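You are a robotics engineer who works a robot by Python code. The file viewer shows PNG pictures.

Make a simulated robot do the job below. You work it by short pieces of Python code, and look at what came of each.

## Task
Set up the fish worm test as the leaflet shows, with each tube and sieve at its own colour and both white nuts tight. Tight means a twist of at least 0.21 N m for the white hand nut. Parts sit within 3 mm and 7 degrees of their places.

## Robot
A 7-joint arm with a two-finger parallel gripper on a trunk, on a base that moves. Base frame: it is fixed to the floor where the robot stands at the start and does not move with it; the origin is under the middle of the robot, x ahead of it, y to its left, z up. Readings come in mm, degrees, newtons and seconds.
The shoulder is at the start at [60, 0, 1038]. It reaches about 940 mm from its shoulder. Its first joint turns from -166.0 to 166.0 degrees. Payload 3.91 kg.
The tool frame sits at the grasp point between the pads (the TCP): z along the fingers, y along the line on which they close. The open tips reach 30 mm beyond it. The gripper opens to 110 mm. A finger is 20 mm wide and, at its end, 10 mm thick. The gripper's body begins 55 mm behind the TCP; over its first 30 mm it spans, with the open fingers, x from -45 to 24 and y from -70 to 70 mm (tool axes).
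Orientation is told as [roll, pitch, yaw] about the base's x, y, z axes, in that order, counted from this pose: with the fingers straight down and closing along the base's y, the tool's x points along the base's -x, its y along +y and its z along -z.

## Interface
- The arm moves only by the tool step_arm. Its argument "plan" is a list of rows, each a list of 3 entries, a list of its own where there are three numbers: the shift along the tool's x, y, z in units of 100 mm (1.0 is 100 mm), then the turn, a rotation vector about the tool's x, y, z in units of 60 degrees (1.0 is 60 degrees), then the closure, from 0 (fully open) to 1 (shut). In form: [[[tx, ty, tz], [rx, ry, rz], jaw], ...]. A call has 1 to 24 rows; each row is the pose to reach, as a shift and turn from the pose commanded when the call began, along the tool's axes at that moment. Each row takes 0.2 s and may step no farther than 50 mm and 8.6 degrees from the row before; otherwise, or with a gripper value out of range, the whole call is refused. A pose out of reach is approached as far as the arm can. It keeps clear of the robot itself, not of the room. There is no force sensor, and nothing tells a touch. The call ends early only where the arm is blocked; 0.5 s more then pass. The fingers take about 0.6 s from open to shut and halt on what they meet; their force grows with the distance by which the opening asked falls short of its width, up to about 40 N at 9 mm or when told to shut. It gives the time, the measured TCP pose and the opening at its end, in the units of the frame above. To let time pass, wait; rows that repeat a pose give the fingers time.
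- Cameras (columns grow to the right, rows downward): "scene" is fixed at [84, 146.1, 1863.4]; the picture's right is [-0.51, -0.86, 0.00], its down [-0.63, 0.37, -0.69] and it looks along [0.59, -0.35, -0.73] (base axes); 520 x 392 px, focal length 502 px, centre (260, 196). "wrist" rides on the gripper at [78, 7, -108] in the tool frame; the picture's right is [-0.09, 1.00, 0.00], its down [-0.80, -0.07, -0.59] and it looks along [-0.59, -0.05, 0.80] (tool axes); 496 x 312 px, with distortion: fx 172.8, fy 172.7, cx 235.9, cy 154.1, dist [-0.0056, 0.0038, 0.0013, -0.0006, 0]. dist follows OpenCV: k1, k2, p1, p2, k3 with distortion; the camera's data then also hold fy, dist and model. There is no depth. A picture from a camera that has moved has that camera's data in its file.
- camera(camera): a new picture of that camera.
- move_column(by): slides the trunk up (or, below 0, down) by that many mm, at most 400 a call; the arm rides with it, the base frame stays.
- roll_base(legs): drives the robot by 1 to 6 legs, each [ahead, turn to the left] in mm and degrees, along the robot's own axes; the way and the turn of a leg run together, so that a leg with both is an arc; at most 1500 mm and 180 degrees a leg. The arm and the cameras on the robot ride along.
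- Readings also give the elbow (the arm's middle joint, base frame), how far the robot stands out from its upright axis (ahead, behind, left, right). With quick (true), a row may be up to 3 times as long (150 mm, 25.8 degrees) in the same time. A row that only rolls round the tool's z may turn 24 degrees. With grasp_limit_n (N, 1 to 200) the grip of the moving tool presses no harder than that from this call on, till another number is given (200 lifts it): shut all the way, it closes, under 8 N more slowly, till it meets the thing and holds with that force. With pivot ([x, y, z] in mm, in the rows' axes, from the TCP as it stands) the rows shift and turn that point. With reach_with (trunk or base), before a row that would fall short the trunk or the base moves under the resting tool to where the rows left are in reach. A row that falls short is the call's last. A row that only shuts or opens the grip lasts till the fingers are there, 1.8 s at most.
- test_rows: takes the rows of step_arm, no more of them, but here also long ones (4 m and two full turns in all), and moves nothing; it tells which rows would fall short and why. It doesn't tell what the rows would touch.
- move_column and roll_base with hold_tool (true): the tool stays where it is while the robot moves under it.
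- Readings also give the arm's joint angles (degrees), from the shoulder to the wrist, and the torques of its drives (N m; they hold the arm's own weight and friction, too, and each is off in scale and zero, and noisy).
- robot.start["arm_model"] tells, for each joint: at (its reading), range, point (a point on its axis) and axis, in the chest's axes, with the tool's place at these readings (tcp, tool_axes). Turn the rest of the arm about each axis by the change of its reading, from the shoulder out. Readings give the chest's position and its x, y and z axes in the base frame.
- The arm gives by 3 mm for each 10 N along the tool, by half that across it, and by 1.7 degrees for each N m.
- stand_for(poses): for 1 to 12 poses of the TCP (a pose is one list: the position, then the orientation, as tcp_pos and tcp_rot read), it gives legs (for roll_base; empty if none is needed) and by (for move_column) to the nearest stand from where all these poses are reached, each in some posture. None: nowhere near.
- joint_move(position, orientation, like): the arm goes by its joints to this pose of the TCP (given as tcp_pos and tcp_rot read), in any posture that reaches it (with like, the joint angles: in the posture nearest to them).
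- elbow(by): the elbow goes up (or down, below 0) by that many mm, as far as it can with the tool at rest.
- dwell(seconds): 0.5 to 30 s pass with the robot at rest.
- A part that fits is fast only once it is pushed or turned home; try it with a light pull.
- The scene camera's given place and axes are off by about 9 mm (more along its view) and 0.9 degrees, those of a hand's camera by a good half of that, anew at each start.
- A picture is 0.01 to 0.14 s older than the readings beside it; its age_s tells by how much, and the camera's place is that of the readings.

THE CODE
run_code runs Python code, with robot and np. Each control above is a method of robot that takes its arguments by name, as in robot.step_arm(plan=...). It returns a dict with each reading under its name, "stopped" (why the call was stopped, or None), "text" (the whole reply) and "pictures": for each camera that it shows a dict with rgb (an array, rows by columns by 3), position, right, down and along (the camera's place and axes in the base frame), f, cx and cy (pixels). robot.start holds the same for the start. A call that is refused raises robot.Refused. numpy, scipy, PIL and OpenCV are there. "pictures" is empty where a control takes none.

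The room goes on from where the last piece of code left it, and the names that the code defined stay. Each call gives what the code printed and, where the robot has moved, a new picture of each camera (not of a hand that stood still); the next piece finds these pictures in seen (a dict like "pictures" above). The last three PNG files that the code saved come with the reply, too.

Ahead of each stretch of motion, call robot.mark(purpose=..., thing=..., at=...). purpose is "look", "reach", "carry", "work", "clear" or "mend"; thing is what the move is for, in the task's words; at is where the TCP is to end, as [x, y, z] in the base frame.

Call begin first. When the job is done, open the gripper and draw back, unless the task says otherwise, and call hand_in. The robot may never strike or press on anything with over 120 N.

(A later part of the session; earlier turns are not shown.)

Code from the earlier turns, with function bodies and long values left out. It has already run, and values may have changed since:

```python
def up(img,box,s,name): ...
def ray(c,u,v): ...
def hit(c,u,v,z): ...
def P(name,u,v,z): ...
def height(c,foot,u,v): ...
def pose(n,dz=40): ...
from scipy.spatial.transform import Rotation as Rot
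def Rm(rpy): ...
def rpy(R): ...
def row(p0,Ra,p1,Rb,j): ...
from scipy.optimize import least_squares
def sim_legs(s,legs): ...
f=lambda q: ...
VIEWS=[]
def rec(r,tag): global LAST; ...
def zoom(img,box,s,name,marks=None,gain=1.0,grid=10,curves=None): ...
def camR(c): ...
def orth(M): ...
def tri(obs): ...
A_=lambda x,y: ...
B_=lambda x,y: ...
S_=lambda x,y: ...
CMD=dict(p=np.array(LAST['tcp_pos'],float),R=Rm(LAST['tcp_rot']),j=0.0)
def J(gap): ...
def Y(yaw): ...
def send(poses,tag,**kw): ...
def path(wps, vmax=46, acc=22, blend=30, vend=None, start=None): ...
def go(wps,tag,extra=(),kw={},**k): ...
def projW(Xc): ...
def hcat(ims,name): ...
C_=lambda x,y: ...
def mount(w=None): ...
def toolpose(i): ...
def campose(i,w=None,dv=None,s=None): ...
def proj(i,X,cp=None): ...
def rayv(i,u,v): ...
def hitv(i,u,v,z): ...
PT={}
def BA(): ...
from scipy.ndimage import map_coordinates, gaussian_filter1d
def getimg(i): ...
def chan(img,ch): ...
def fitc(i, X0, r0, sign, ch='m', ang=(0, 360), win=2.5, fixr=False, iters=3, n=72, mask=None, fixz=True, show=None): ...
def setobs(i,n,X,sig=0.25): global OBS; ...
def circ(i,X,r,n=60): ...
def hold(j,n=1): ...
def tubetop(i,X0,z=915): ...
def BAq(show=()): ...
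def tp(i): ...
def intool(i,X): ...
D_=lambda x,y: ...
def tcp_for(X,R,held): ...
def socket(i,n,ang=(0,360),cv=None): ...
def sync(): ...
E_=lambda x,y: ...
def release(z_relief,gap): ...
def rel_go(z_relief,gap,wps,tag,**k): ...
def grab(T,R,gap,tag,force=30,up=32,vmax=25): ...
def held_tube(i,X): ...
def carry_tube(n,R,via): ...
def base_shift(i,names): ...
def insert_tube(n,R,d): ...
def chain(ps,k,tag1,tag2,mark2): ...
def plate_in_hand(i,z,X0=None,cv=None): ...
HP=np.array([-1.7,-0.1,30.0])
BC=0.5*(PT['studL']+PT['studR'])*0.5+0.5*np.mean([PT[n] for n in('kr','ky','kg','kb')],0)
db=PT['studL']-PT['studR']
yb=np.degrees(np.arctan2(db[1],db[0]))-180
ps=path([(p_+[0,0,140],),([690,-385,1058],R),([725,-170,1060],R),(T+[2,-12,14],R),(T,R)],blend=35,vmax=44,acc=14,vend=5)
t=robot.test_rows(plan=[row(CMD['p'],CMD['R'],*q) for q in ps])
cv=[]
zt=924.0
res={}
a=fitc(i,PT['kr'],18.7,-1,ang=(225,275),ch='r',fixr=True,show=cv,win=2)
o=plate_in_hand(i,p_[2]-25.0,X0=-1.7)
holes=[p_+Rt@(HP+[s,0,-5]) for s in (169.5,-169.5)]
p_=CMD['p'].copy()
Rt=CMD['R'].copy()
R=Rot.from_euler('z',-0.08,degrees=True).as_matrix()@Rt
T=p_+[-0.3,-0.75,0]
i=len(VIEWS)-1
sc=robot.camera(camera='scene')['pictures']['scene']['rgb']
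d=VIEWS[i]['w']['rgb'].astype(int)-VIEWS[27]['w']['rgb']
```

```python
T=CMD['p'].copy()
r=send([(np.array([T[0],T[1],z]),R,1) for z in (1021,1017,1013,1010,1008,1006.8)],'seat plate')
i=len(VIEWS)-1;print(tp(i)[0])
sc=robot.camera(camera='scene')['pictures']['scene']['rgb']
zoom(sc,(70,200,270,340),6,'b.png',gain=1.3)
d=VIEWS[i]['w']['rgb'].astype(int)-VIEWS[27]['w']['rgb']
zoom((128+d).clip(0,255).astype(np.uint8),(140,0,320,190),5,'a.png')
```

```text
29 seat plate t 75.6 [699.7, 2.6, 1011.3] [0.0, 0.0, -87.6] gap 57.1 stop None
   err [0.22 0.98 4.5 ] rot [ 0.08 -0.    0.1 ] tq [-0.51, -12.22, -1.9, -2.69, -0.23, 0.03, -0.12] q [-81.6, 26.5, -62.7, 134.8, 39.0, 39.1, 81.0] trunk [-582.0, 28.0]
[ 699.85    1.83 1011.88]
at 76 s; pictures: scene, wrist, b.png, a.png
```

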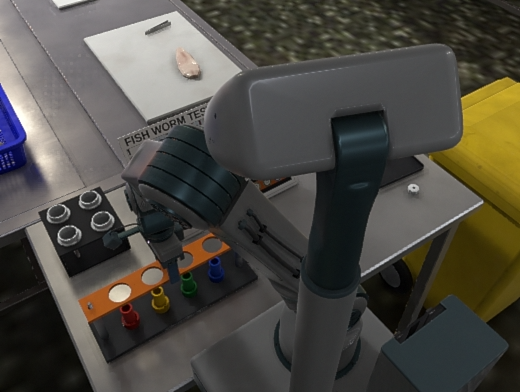

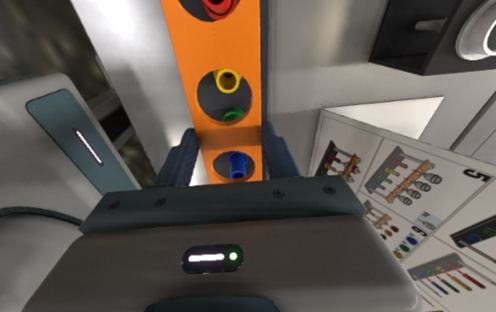

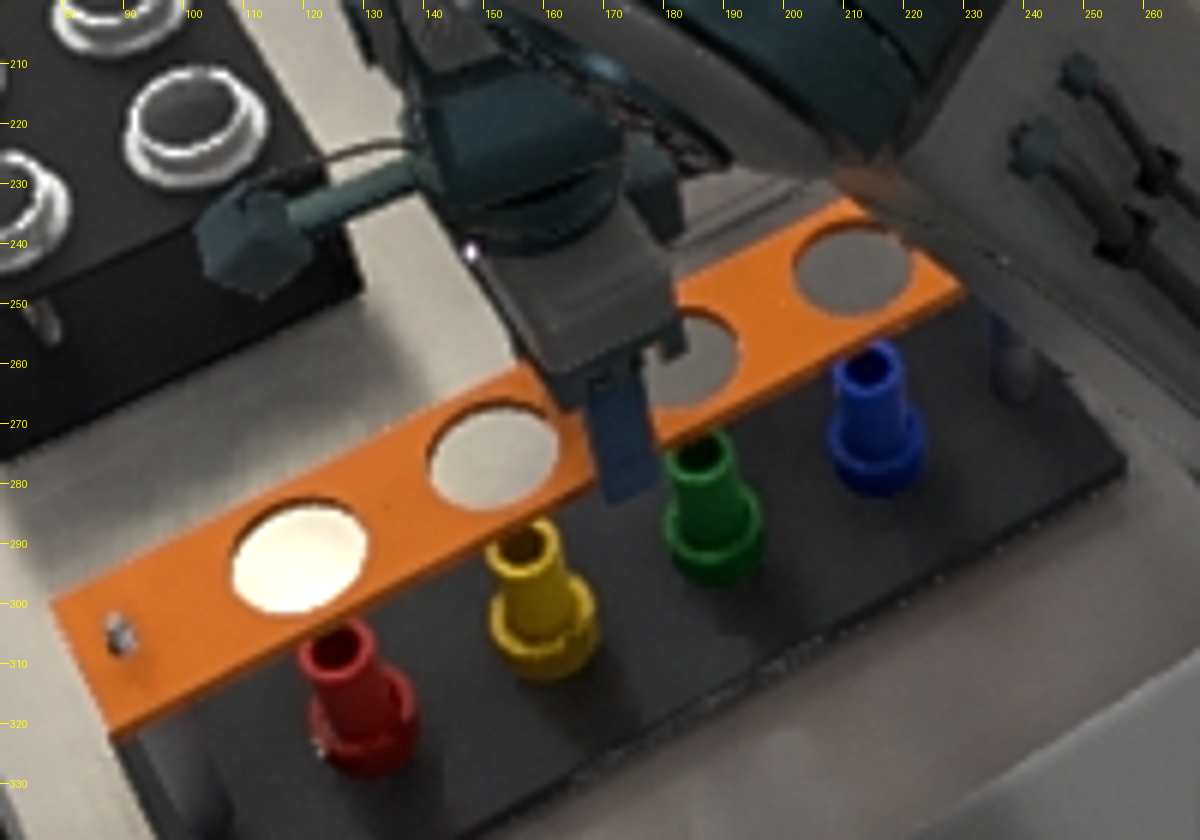

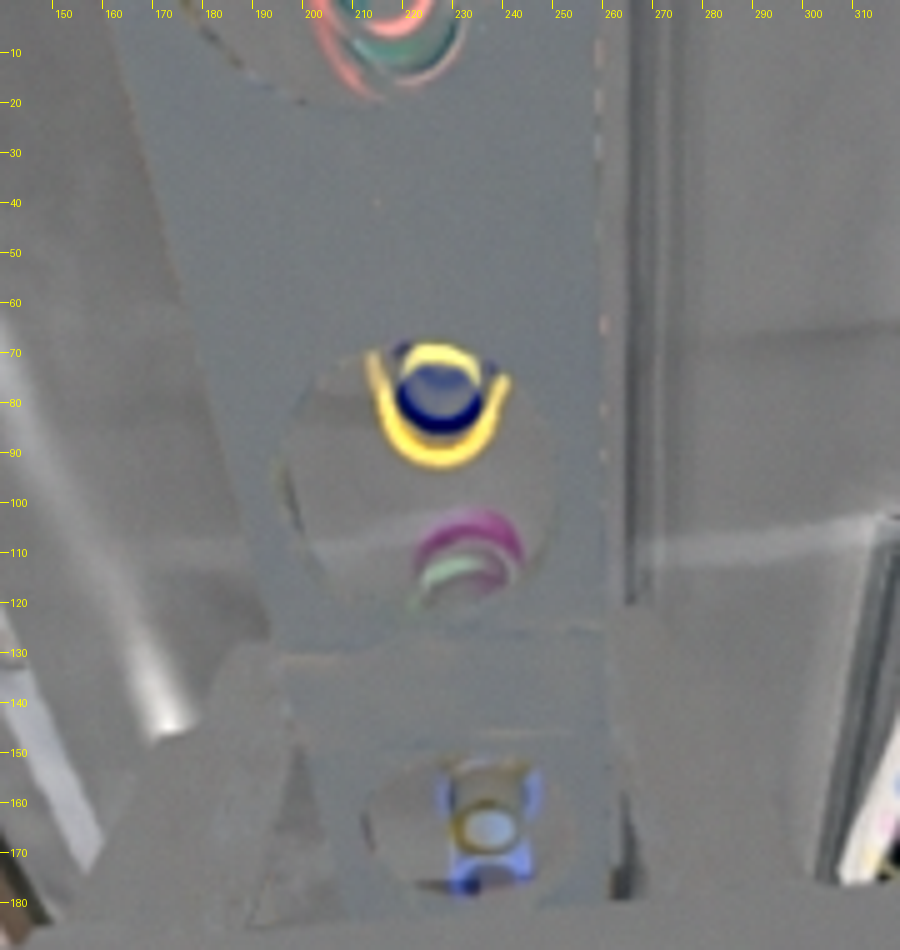

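```python
p_,Rt=tp(29)
def box(x0,x1,y0,y1,z0,z1,n=12):
    P_=[]
    t=np.linspace(0,1,n)
    for a in (0,1):
        for b in (0,1):
            P_+= [[x0+(x1-x0)*s,(y0,y1)[a],(z0,z1)[b]] for s in t]+[[(x0,x1)[a],y0+(y1-y0)*s,(z0,z1)[b]] for s in t]+[[(x0,x1)[a],(y0,y1)[b],z0+(z1-z0)*s] for s in t]
    return np.array(P_)
def ring(r,z,n=40):
    a=np.linspace(0,2*np.pi,n);return np.c_[r*np.cos(a),r*np.sin(a),z+0*a]
cs=[proj('S',p_+(Rt@q.T).T)-.5 for q in (box(-45,24,-70,70,-85,-55),ring(40,-135),ring(45,-205))]
a=zoom(sc,(90,170,210,300),7,None,gain=1.8,curves=cs,marks=[proj('S',campose(29)[0])[0]-.5]);b=zoom(sc,(90,170,210,300),7,None,gain=1.8)
hcat([a,b],'a.png')
# nut shape
a=zoom(VIEWS[13]['w']['rgb'],(115,2,175,62),11,None,gain=1.0,curves=[circ(13,PT['nut2'],16)]);b=zoom(VIEWS[19]['w']['rgb'],(68,30,128,90),11,None,gain=1.0,curves=[circ(19,PT['nut1'],16)])
hcat([a,b],'b.png')
print(PT['nut1'],PT['nut2'],PT['pc3'],PT['pc4'],PT['plR'])
```

```text
[ 746.04 -231.03  864.77] [ 674.96 -704.62  864.77] [ 588.75 -651.74  854.9 ] [ 648.05 -650.25  854.91] [ 617.23 -635.47  854.92]
at 76 s; pictures: a.png, b.png
```

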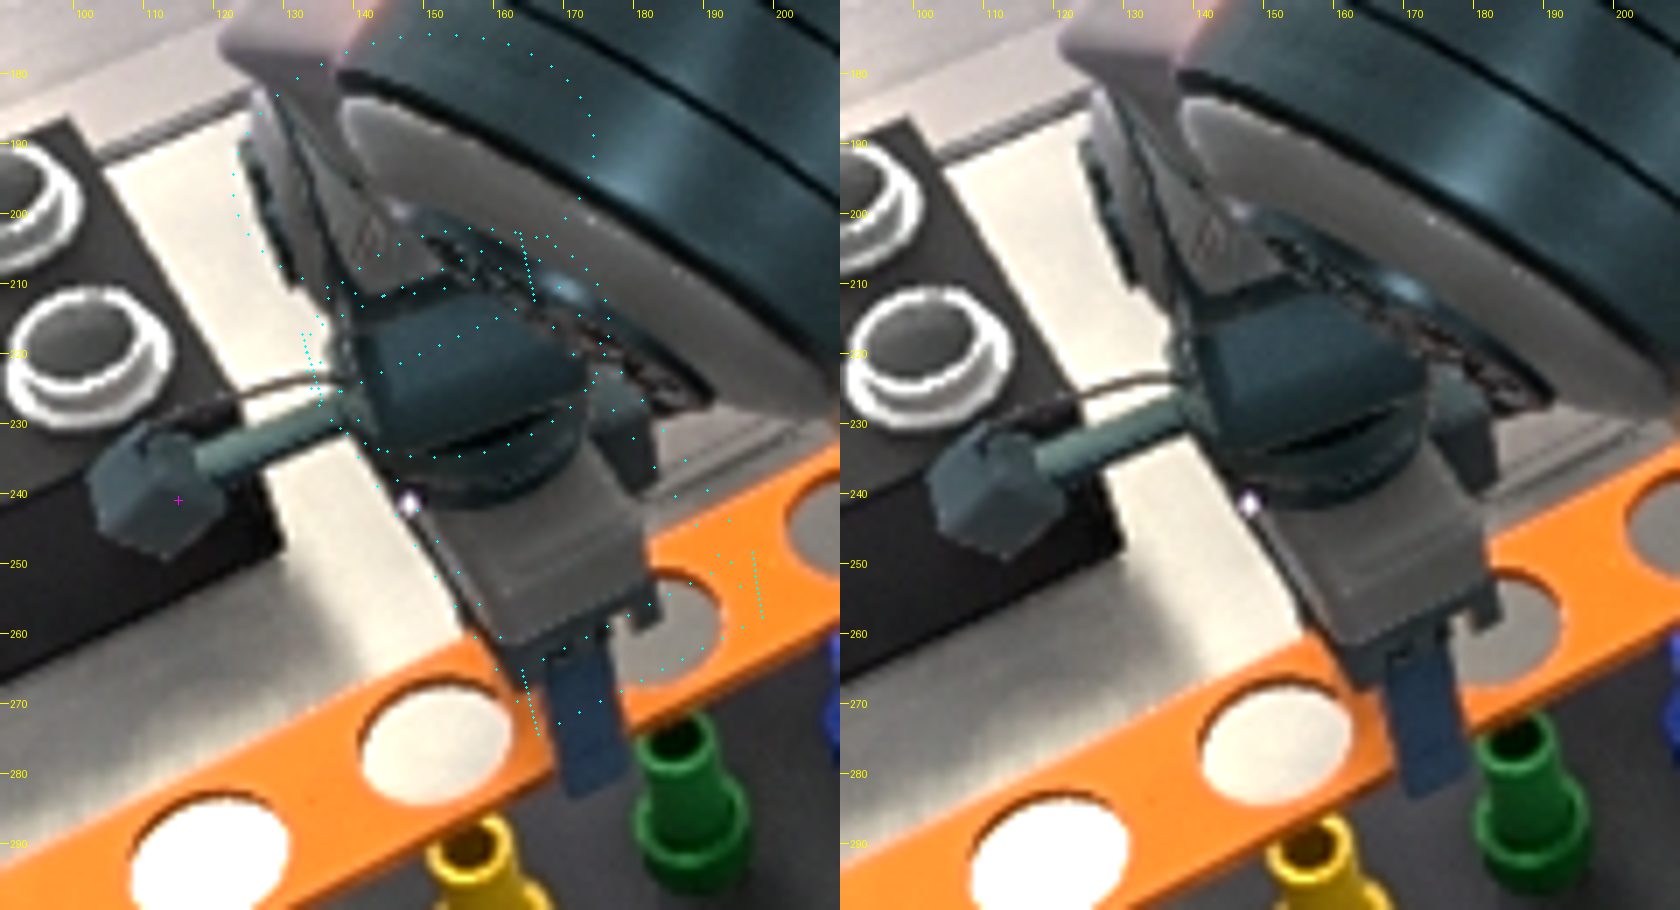

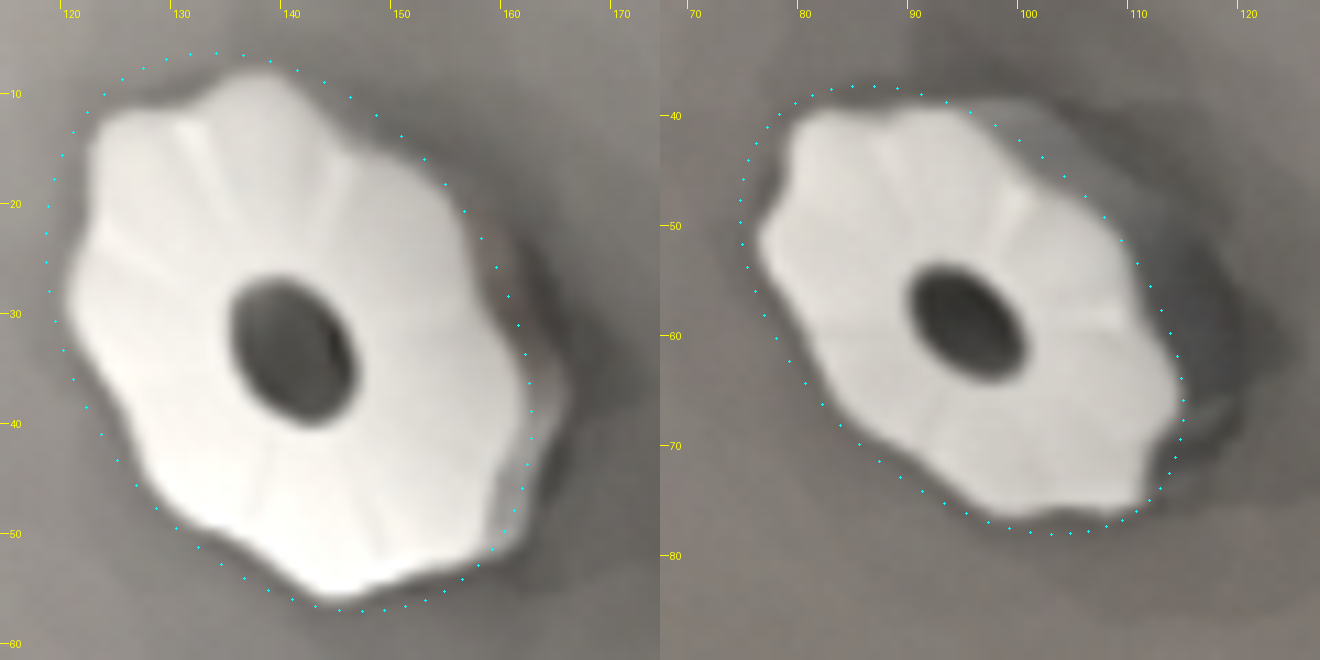

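```python
def lobes(i,X,ch='l'):
    I=chan(getimg(i),ch);a=np.radians(np.arange(0,360,3.));cp=campose(i);rs=np.linspace(12,17.5,45);out=[]
    for t in a:
        uv=proj(i,np.array(X)+np.outer(rs,[np.cos(t),np.sin(t),0]),cp)
        v=map_coordinates(I,[uv[:,1]-.5,uv[:,0]-.5],order=1);g=-np.gradient(gaussian_filter1d(v,2,mode='nearest'));out.append(rs[np.argmax(g)])
    out=np.array(out);c=np.mean(out*np.exp(-8j*a))
    return round(np.degrees(-np.angle(c))/8%45,1),round(out.mean(),2),round(2*abs(c),2)
print('nut2',lobes(13,PT['nut2']),lobes(12,PT['nut2']),'nut1',lobes(19,PT['nut1']),lobes(18,PT['nut1']))
for k in range(4): print(robot.camera(camera='wrist')['text'][:400].replace('\n',' | '))
robot.mark(purpose='clear',thing='orange plate',at=[700,2,1060])
rl=release(CMD['p'][2]+3.3,76)
ps=rl+path([([700,2,1062],),([712,-110,1075],Y(-75),J(76))],start=rl[-1],blend=25,vend=35)
r=send(ps,'off plate')
i=len(VIEWS)-1
zoom(VIEWS[i]['w']['rgb'],(140,0,320,190),6,'a.png',gain=1.0,curves=[circ(i,[*PT[n][:2],984.5],22.2) for n in('kg','kb')]+[circ(i,PT['studR'],3.2)])
```

```text
nut2 (np.float64(29.4), np.float64(14.63), np.float64(0.66)) (np.float64(29.1), np.float64(14.72), np.float64(0.59)) nut1 (np.float64(24.7), np.float64(14.56), np.float64(0.64)) (np.float64(23.6), np.float64(14.57), np.float64(0.63))
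taken
taken
taken
taken
30 off plate t 77.7 [713.0, -111.1, 1074.7] [0.1, 0.2, -75.2] gap 76.3 stop None
   err [ 1.  -1.1 -0.3] rot [ 0.22 -0.05 -0.2 ] tq [-1.04, -5.31, -1.43, -6.4, -0.08, 0.01, 0.08] q [-85.2, 10.6, -82.2, 136.2, 15.6, 43.4, 70.5] trunk [-582.0, 28.0]
at 78 s; pictures: scene, wrist, a.png
```

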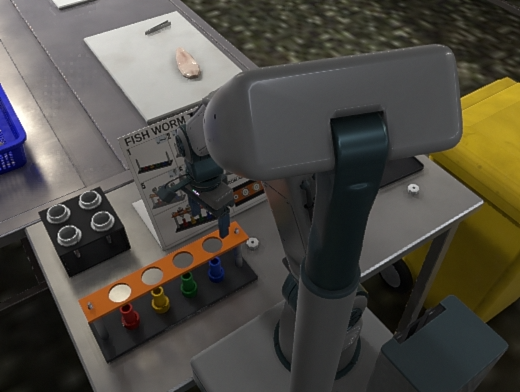

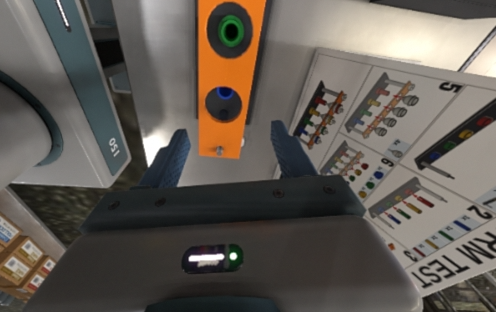

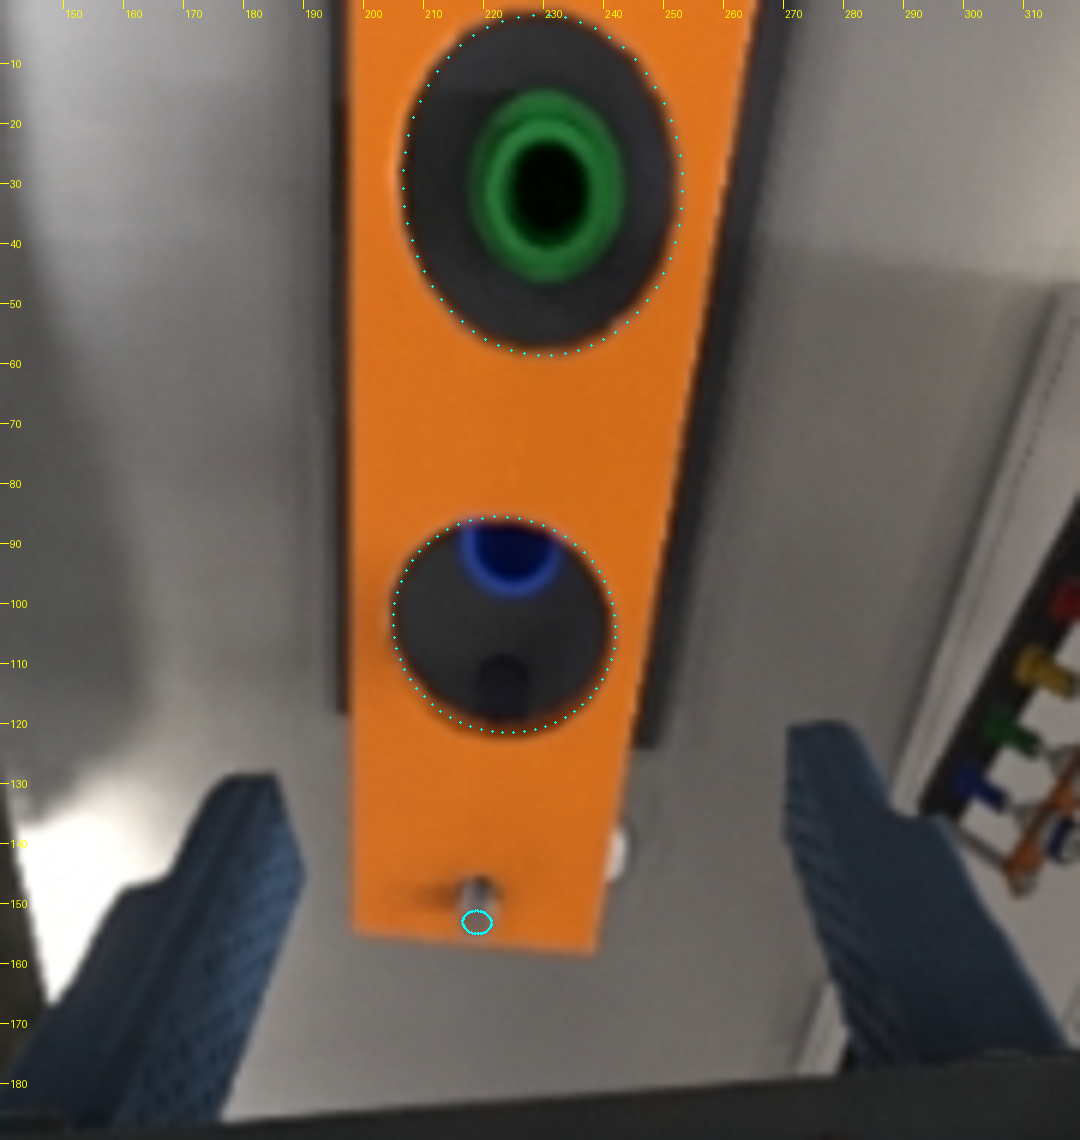

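```python
for n in('kg','kb'): print(fitc(30,[*PT[n][:2],984.5],22.2,1,ch='R'),PT[n])
print(hitv(30,140+353/6,932/6,985),hitv(30,140+597/6,954/6,985))
sync()
R=Y(51.8);T=np.array([*PT['nut2'][:2],922])
robot.mark(purpose='reach',thing='white nut',at=[float(T[0]),float(T[1]),882])
ps=path([([715,-330,1060],Y(-35),J(60)),([680,-680,965],Y(45),J(46)),(T,R,J(46))],blend=40)
print(len(ps));t=robot.test_rows(plan=[row(CMD['p'],CMD['R'],*q) for q in ps]);print(t['text'])
if 'every row' in t['text']: r=send(ps,'hover nut2')
i=len(VIEWS)-1
a=fitc(i,PT['nut2'],4.2,+1,win=3.5,ch='l',n=36,iters=4);print(a,PT['nut2'],lobes(i,a[0]));X=a[0]
zoom(VIEWS[i]['w']['rgb'],(180,80,280,160),10,'a.png',gain=1.0,curves=[circ(i,X,4.2),circ(i,X,15.5),circ(i,[X[0],X[1],850],15.5)])
```

```text
(array([701.45, -35.54, 984.5 ]), 22.05, 66, 0.1) [702.21 -35.9  880.72]
(array([ 704.37, -107.76,  984.5 ]), 21.68, 72, 0.17) [ 704.88 -107.68  880.71]
[ 677.89 -187.43  985.  ] [ 737.31 -185.03  985.  ]
18
every row is in reach
31 hover nut2 t 81.9 [675.2, -705.0, 924.1] [-0.4, 0.1, 52.3] gap 46.3 stop None
   err [ 0.24 -0.38  2.1 ] rot [-0.32 -0.25  0.5 ] tq [-0.74, -35.11, -2.51, -6.08, -0.01, -0.08, 0.04] q [52.9, 52.6, -21.9, 84.4, 24.0, 47.2, -131.9] trunk [-582.0, 28.0]
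(array([ 674.62, -704.63,  864.77]), 3.98, 36, 0.08) [ 674.96 -704.62  864.77] (np.float64(29.4), np.float64(14.46), np.float64(0.76))
at 82 s; pictures: scene, wrist, a.png
```

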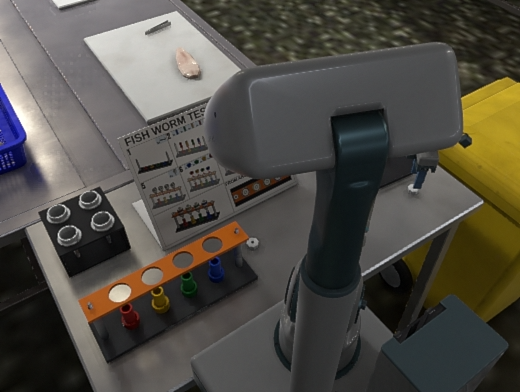

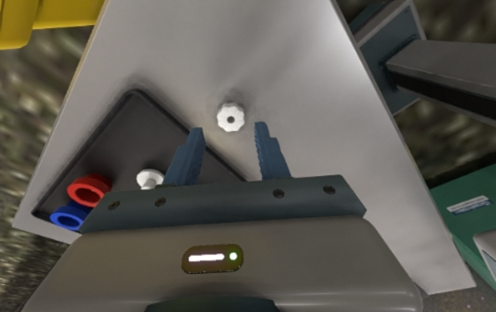

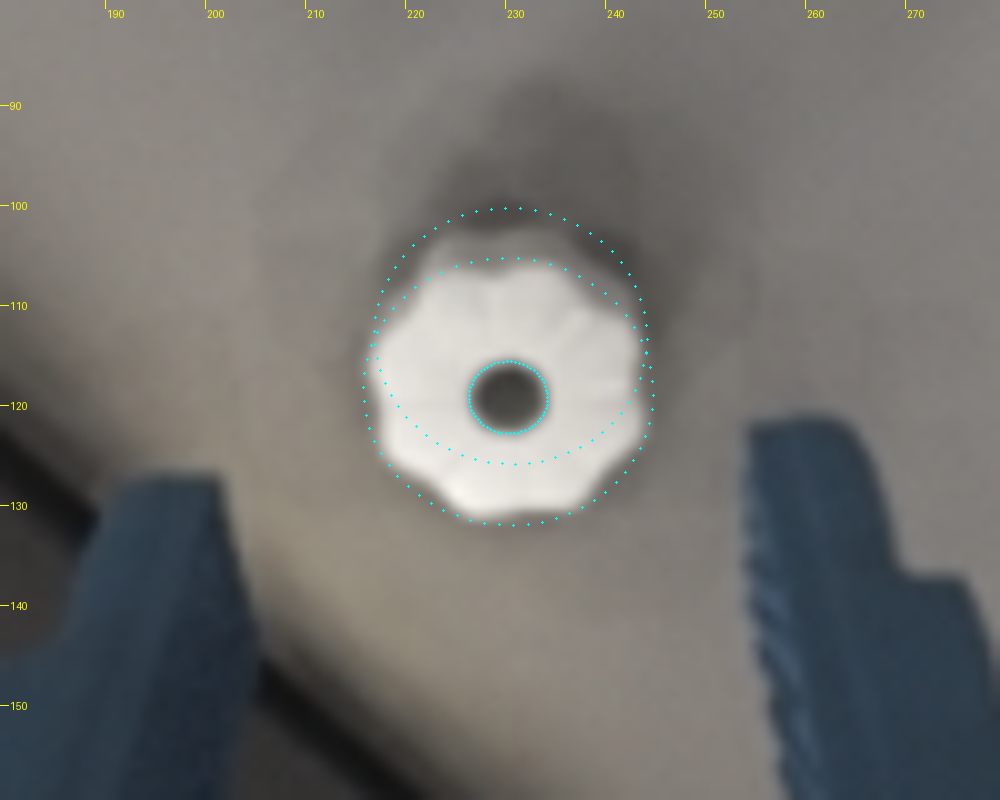

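```python
setobs(31,'nut2',X,.3)
r=grab([X[0],X[1],883],Y(51.9),42,'grasp nut2',force=20,up=22,vmax=16)
i=len(VIEWS)-1
a=fitc(i,X,4.2,+1,win=3,ch='l',n=36,iters=4);print(a,intool(i,a[0]),lobes(i,a[0]),tp(i)[0])
zoom(VIEWS[i]['w']['rgb'],(180,90,280,170),10,'a.png',gain=1.0,curves=[circ(i,a[0],4.2),circ(i,a[0],15.5),circ(i,[a[0][0],a[0][1],850.5],15.5)])
```

```text
32 grasp nut2 t 83.8 [674.5, -704.0, 884.5] [0.1, 0.1, 51.7] gap 27.1 stop None
   err [-0.12  0.63  1.5 ] rot [-0.02  0.14 -0.2 ] tq [-0.47, -34.87, -2.4, -5.96, -0.15, 0.03, -0.02] q [53.1, 57.1, -21.7, 83.6, 26.2, 44.4, -132.7] trunk [-582.0, 28.0]
(array([ 676.2 , -701.97,  864.77]), 4.21, 36, 0.05) [-2.08 -0.43 19.48] (np.float64(32.5), np.float64(14.73), np.float64(0.63)) [ 674.63 -703.33  884.26]
at 84 s; pictures: scene, wrist, a.png
```

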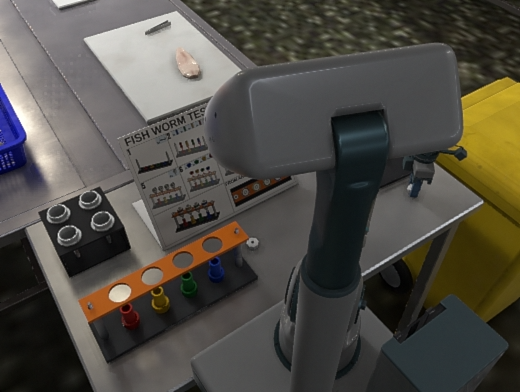

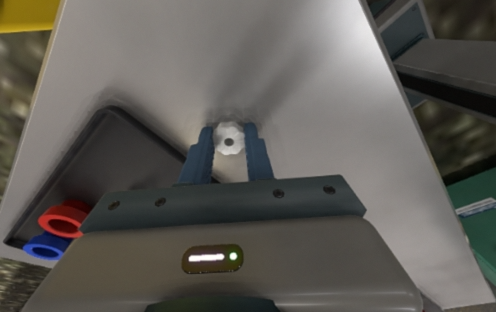

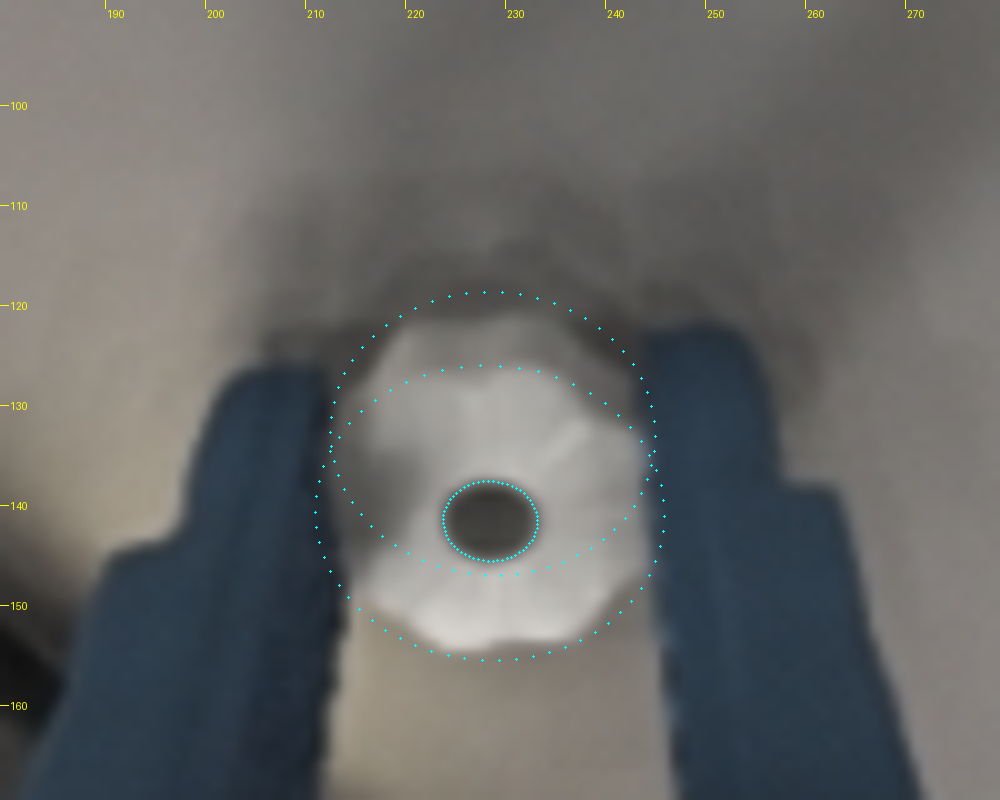

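```python
for k in (31,32):
    a=fitc(k,PT['sr'],15.4,+1,win=3,ch='r');print(k,a,a[0]-PT['sr'],VIEWS[k]['p']-toolpose(k)[0])
# in-hand depth of the nut from its apparent size, versus views with known distance
def nutsize(i,X,ph):
    I=chan(getimg(i),'l');cp=campose(i);rs=np.linspace(12,18,61);out=[]
    for t in np.radians(ph+45*np.arange(8)):
        uv=proj(i,np.array(X)+np.outer(rs,[np.cos(t),np.sin(t),0]),cp)
        v=map_coordinates(I,[uv[:,1]-.5,uv[:,0]-.5],order=1);g=-np.gradient(gaussian_filter1d(v,3,mode='nearest'));out.append(rs[np.argmax(g)])
    return np.array(out)
print(nutsize(31,X,29.4),nutsize(32,[676.2,-701.97,864.77],30.5),nutsize(13,PT['nut2'],29.4),nutsize(19,PT['nut1'],24.3))
zoom(VIEWS[19]['w']['rgb'],(68,30,128,90),14,'a.png',gain=1.3,curves=[circ(19,[*PT['nut1'][:2],z],15.3) for z in (850.5,864.8)])
```

```text
31 (array([ 891.05, -762.13,  878.09]), 15.29, 72, 0.21) [-0.85 -0.69  0.  ] [-0.06 -0.34 -0.68]
32 (array([ 894.3 , -761.03,  878.09]), 15.26, 72, 0.15) [2.41 0.41 0.  ] [-0.13 -0.67  0.24]
[14.8 15.  14.9 15.5 15.1 16.2 15.2 14.9] [14.7 14.7 14.9 15.7 15.7 17.7 14.6 15. ] [15.4 15.5 15.4 15.2 15.  14.9 14.9 15.2] [14.7 15.2 15.6 15.8 15.5 15.  14.8 14.6]
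at 84 s; pictures: a.png
```

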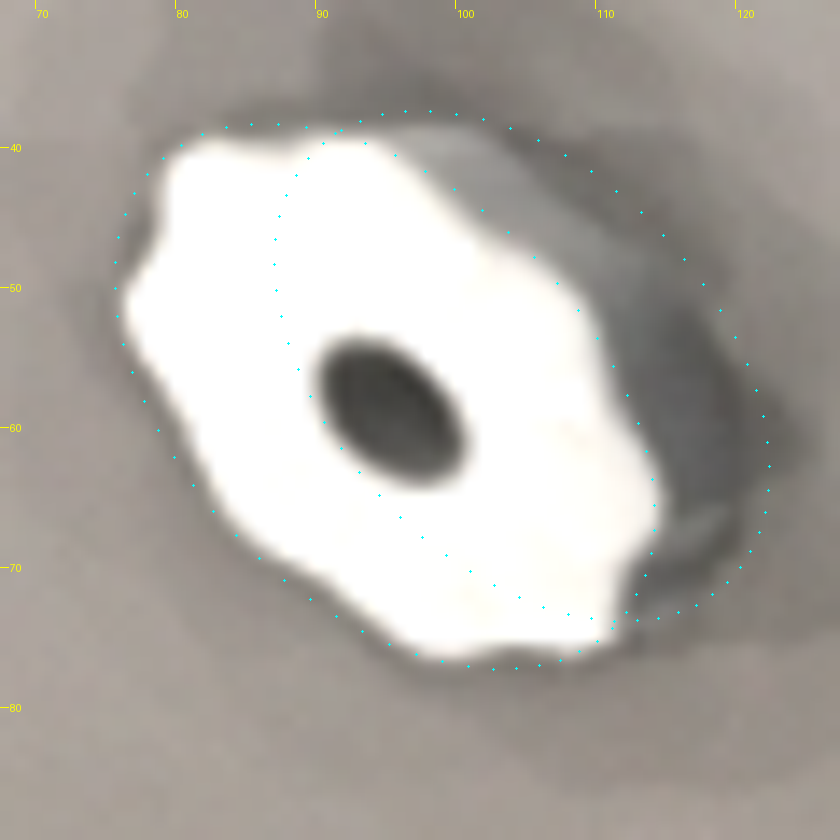

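```python
HN=np.array([-1.5,-0.3,32.8])
sync();p_=CMD['p'].copy()
R=Y(142);T=tcp_for(PT['studR']+[0,0,34],R,HN)
robot.mark(purpose='carry',thing='white nut',at=[float(T[0]),float(T[1]),1030])
ps=path([(p_+[0,0,50],),([705,-520,1030],Y(70)),([715,-300,1075],Y(120)),(T,R)],blend=45,vend=8)
print(len(ps));t=robot.test_rows(plan=[row(CMD['p'],CMD['R'],*q) for q in ps]);print(t['text'])
if 'every row' in t['text']: r=send(ps,'hover studR');print(r['text'])
i=len(VIEWS)-1
zoom(VIEWS[i]['w']['rgb'],(170,70,300,180),9,'a.png',gain=1.0,curves=[circ(i,PT['studR'],3.2),circ(i,[*PT['kb'][:2],985],22.2)])
```

```text
17
every row is in reach
33 hover studR t 87.6 [707.2, -169.6, 1065.1] [-0.5, -0.1, 141.8] gap 27.0 stop None
   err [-0.74  0.94 -1.05] rot [ 0.46 -0.23 -0.2 ] tq [-1.13, -13.13, 0.31, -5.83, -0.01, 0.04, 0.09] q [6.1, 1.6, 3.2, 138.7, 0.3, 39.5, -141.1] trunk [-582.0, 28.0]
clock: 87.6
tcp_pos: [707.2, -169.6, 1065.1]
tcp_rot: [-0.5, -0.1, 141.8]
finger_gap: 27.0
joint angles: [6.1, 1.6, 3.2, 138.7, 0.3, 39.5, -141.1]
joint torques: [-1.13, -13.13, 0.31, -5.83, -0.01, 0.04, 0.09]
elbow: [454.9, -175.5, 1513.9]
joints allow a turn about the tool's z of: [310.0, -30.0]
trunk travel left (down, up): [-582.0, 28.0]
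robot x, y, heading: [349.0, -176.9, 3.5]
stands out: [439.0, 250.0, 258.0, 258.0]
chest position: [346.5, -179.2, 1135.9]
chest axes: [[0.9979, 0.065, 0.0], [-0.065, 0.9979, 0.0001], [0.0, -0.0001, 1.0]]
at 88 s; pictures: scene, wrist, a.png
```

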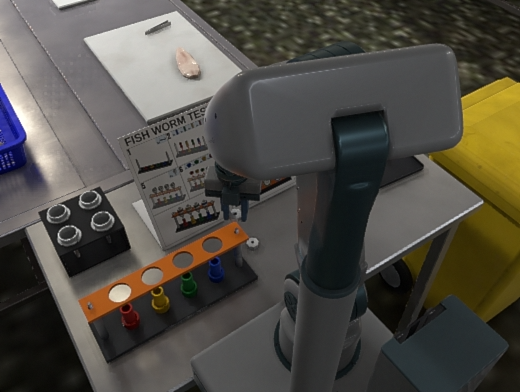

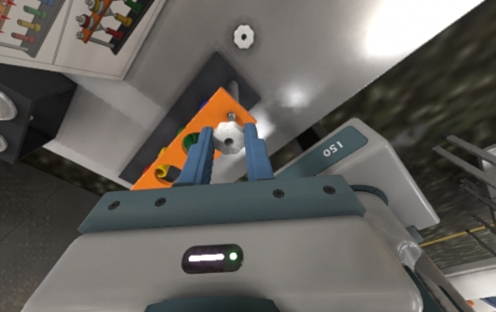

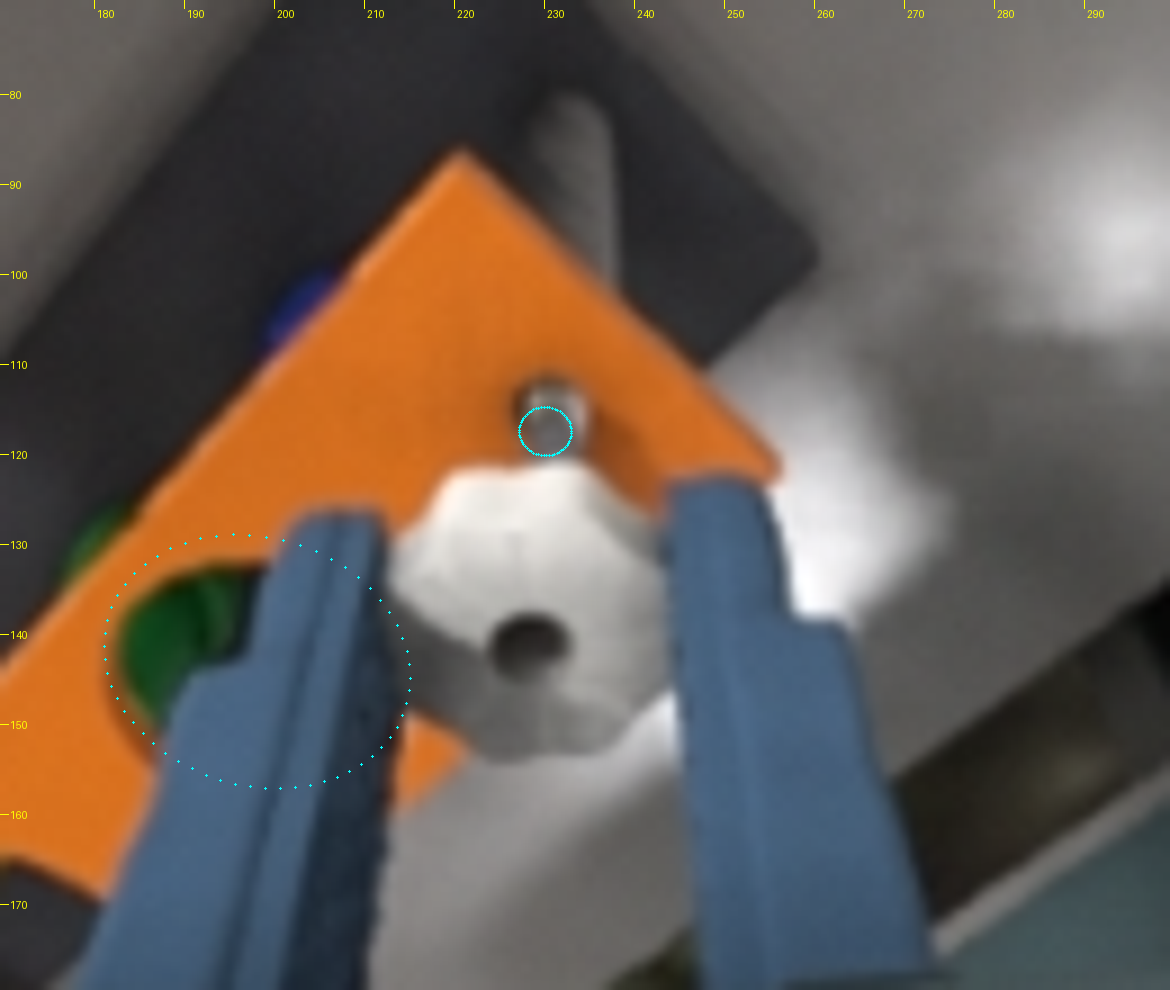

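```python
i=33
print(hitv(33,170+460/9,70+146/9,985),hitv(33,170+783/9,70+470/9,985))
print(tri([rayv(33,170+460/9,70+146/9),rayv(30,140+597/6,954/6)]))
a=fitc(33,PT['nut1'],4.2,+1,win=3.5,ch='l',n=36,iters=4);print(a,PT['nut1'])
im=VIEWS[33]['w']['rgb']
a=zoom(im,(215,102,247,130),24,None,gain=1.2,grid=2,curves=[circ(i,PT['studR'],3.2,20),circ(i,[*PT['studR'][:2],985],4,20)])
b=zoom(im,(145,120,215,190),10,None,gain=1.2,curves=[circ(i,[*PT[n][:2],985],22.2) for n in('kb','kg')])
hcat([a,b],'a.png')
sc=robot.camera(camera='scene')['pictures']['scene']['rgb']
zoom(sc,(180,180,280,270),12,'b.png',gain=1.3,curves=[circ('S',[*PT[n][:2],985],22.2) for n in('kb','kg')]+[circ('S',PT['studR'],3.2,12)])
```

```text
[ 735.45 -182.95  985.  ] [ 676.39 -183.68  985.  ]
(array([ 736.36, -183.38,  987.42]), [0.6, 0.6])
(array([ 743.75, -230.14,  864.77]), 3.68, 36, 0.16) [ 746.04 -231.03  864.77]
at 88 s; pictures: a.png, b.png
```

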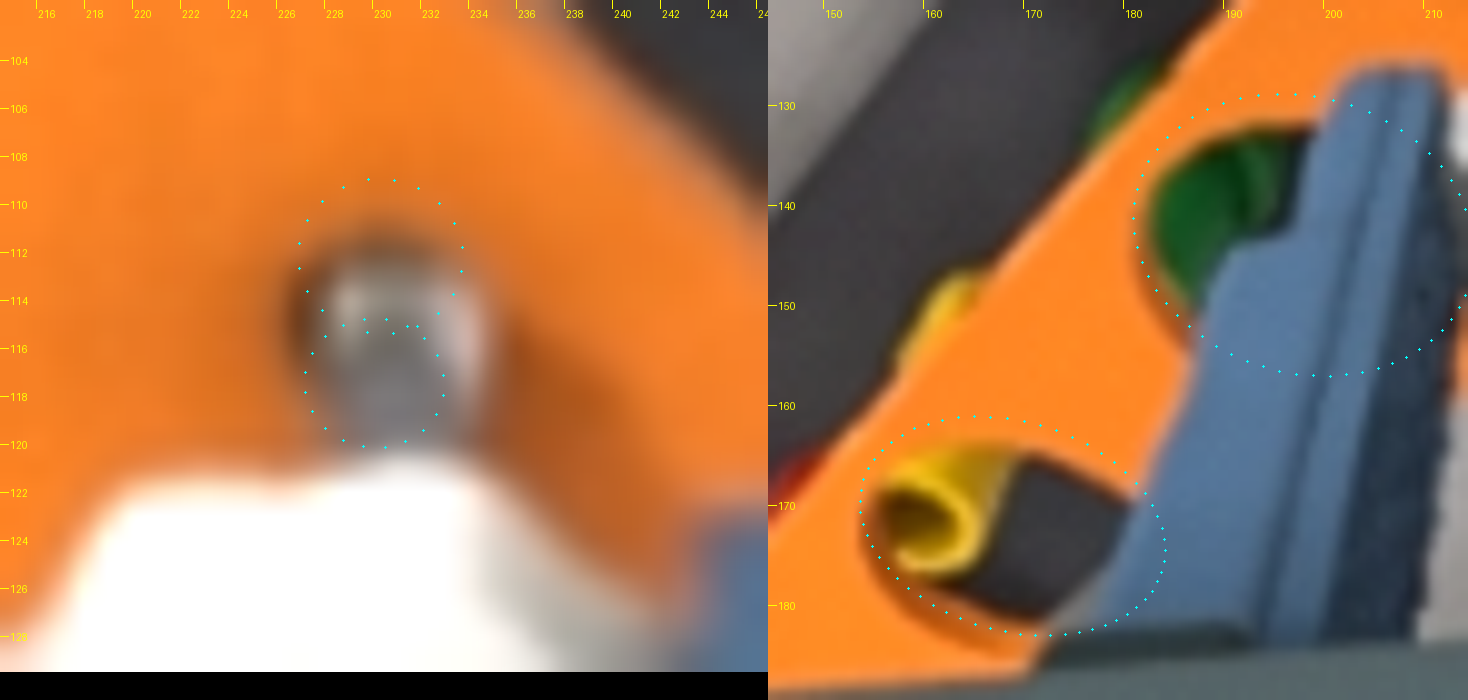

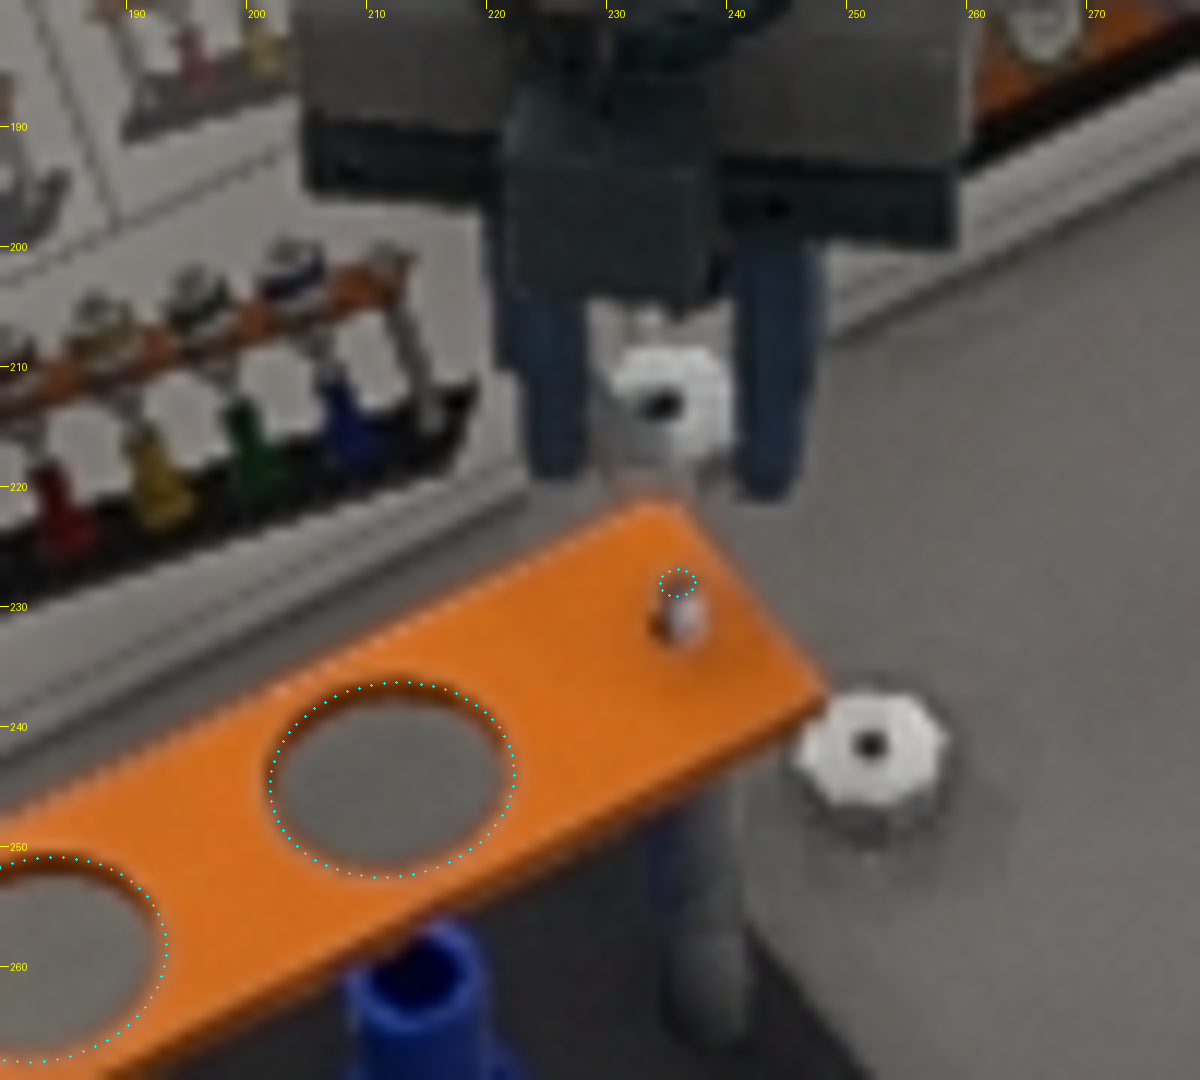

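```python
PD=dict(hl=185.8,hw=29.9,r=22.25,t=5.5)
def plate_pts():
    P_=[];N=[];K=[]
    for s in np.arange(-183,184,4.):
        for sg in(-1,1): P_.append([sg*PD['hw'],s]);N.append([sg,0]);K.append(0)
    for s in np.arange(-27,28,2.):
        for sg in(-1,1): P_.append([s,sg*PD['hl']]);N.append([0,sg]);K.append(1)
    for c in(-108,-36,36,108):
        for a in np.radians(np.arange(0,360,6)):
            e=np.array([np.cos(a),np.sin(a)]);P_.append(np.array([0,c])+PD['r']*e);N.append(-e);K.append(2)
    return np.array(P_,float),np.array(N,float),np.array(K)
def Rz2(y): c,s=np.cos(np.radians(y)),np.sin(np.radians(y));return np.array([[c,-s],[s,c]])
def fitplate(i,q0,free=(),show=None,zprior=3.0,wins=(5,3,1.8),quiet=False,holes=True):
    img=getimg(i);I=img[...,0]-img[...,2];cp=campose(i);P_,N,K=plate_pts();q=np.array(q0,float)
    if not holes: P_,N,K=P_[K<2],N[K<2],K[K<2]
    def world(q,ex=(0,0,0)):
        Rr=Rz2(q[3]);n=N@Rr.T;xy=(P_+N*np.array(ex)[K][:,None])@Rr.T+q[:2]
        side=np.einsum('ij,ij->i',n,cp[0][:2]-xy)>0
        return np.c_[xy,q[2]-PD['t']*side],np.c_[n,0*side]
    def rgb(uv): return np.stack([map_coordinates(img[...,c],[uv[:,1]-.5,uv[:,0]-.5],order=1) for c in range(3)],1)
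    for w_ in wins:
        X,n=world(q);ok=((X-cp[0])@cp[1])[:,2]>30
        uv=proj(i,X,cp);n2=proj(i,X+n*.5,cp)-uv;tg=proj(i,X+np.cross([0,0,1],n)*.5,cp)-uv
        tg/=np.linalg.norm(tg,axis=1)[:,None]+1e-9;nn=np.c_[-tg[:,1],tg[:,0]];nn*=np.sign(np.einsum('ij,ij->i',nn,n2))[:,None]
        ok&=(uv[:,0]>4)&(uv[:,0]<I.shape[1]-4)&(uv[:,1]>4)&(uv[:,1]<I.shape[0]-4)
        ts=np.linspace(-w_,w_,41);idx=[];E=[]
        for k in np.where(ok)[0]:
            U=uv[k]+np.outer(ts,nn[k]);v=map_coordinates(I,[U[:,1]-.5,U[:,0]-.5],order=1)
            g=-np.gradient(gaussian_filter1d(v,0.5/(ts[1]-ts[0]),mode='nearest'))/(ts[1]-ts[0]);m=int(np.argmax(g))
            if m in(0,40) or g[m]<12: continue
            d=0.5*(g[m-1]-g[m+1])/(g[m-1]-2*g[m]+g[m+1]-1e-9);e=uv[k]+nn[k]*(ts[m]+d*(ts[1]-ts[0]))
            a,b=rgb(np.array([e-2*nn[k],e+2.5*nn[k]]))
            if not(a[0]>90 and .3<a[1]/a[0]<.66 and a[2]/a[0]<.33): continue
            if b[2]-b[0]>14 or b[0]-b[2]>45: continue
            idx.append(k);E.append(e)
        idx=np.array(idx);E=np.array(E)
        def f(x):
            ex=[x[4] if 'w' in free else 0,x[5] if 'l' in free else 0,x[6] if 'r' in free else 0]
            X,_=world(x[:4],ex);return np.r_[np.einsum('ij,ij->i',proj(i,X[idx],cp)-E,nn[idx])/0.3,(x[2]-q0[2])/zprior,x[4:]/3]
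        s=least_squares(f,np.r_[q,0,0,0],loss='cauchy',f_scale=1.5);q=s.x[:4]
    sd=np.sqrt(np.diag(np.linalg.inv(s.jac.T@s.jac)))
    if not quiet: print(i,'plate',q,'sd',sd[:4],'ex',s.x[4:],'n',len(idx),'med',round(float(np.median(np.abs(s.fun))*.3),2))
    if show is not None: show.append(E-.5)
    return q
def onplate(q,s,z=None): return np.array([*(q[:2]+Rz2(q[3])@[0,s]),q[2] if z is None else z])
fitplate(24,[609.8,-465.3,855,2.58],free='wr');fitplate(2,[609.8,-465.3,855,2.58],free='wlr');fitplate(1,[609.8,-465.3,855,2.58],free='wlr');fitplate(25,[609.8,-465.3,855,2.58],free='wr')
q30=fitplate(30,[700.4,0,986,2.25],free='wlr')
cv=[];q33=fitplate(33,[699,2,986,2.25],show=cv);fitplate(33,[699,2,986,2.25],free='l')
print(onplate(q30,-169.5),onplate(q33,-169.5),intool(33,onplate(q33,-169.5)))
zoom(VIEWS[33]['w']['rgb'],(125,75,275,195),8,'a.png',curves=cv+[circ(33,onplate(q33,-169.5),4.5,20),circ(33,onplate(q33,-169.5)+[0,0,13.5],3.2,20)])
```

```text
24 plate [ 609.67 -465.4   855.99    2.64] sd [0.03 0.05 0.19 0.03] ex [-0.88  0.   -0.3 ] n 278 med 0.11
2 plate [ 609.87 -465.38  857.41    2.54] sd [0.06 0.06 0.44 0.03] ex [-0.83 -1.15 -0.2 ] n 250 med 0.05
1 plate [ 609.85 -465.31  858.06    2.58] sd [0.14 0.07 0.51 0.03] ex [-1.07 -1.2   0.06] n 467 med 0.07
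25 plate [ 608.6  -466.28  856.6     2.64] sd [0.04 0.04 0.16 0.03] ex [-0.77  0.   -0.27] n 200 med 0.12
30 plate [699.95   0.36 988.19   2.23] sd [0.06 0.07 0.44 0.04] ex [-0.78 -1.3  -0.12] n 208 med 0.12
33 plate [697.41   3.73 984.63   2.2 ] sd [0.13 0.14 0.36 0.06] ex [0. 0. 0.] n 129 med 0.19
33 plate [697.23   4.55 983.72   2.21] sd [0.17 0.54 0.65 0.06] ex [0.   0.57 0.  ] n 129 med 0.16
[ 706.54 -169.01  988.19] [ 703.93 -165.65  984.63] [-5.14 -0.42 80.92]
at 88 s; pictures: a.png
```

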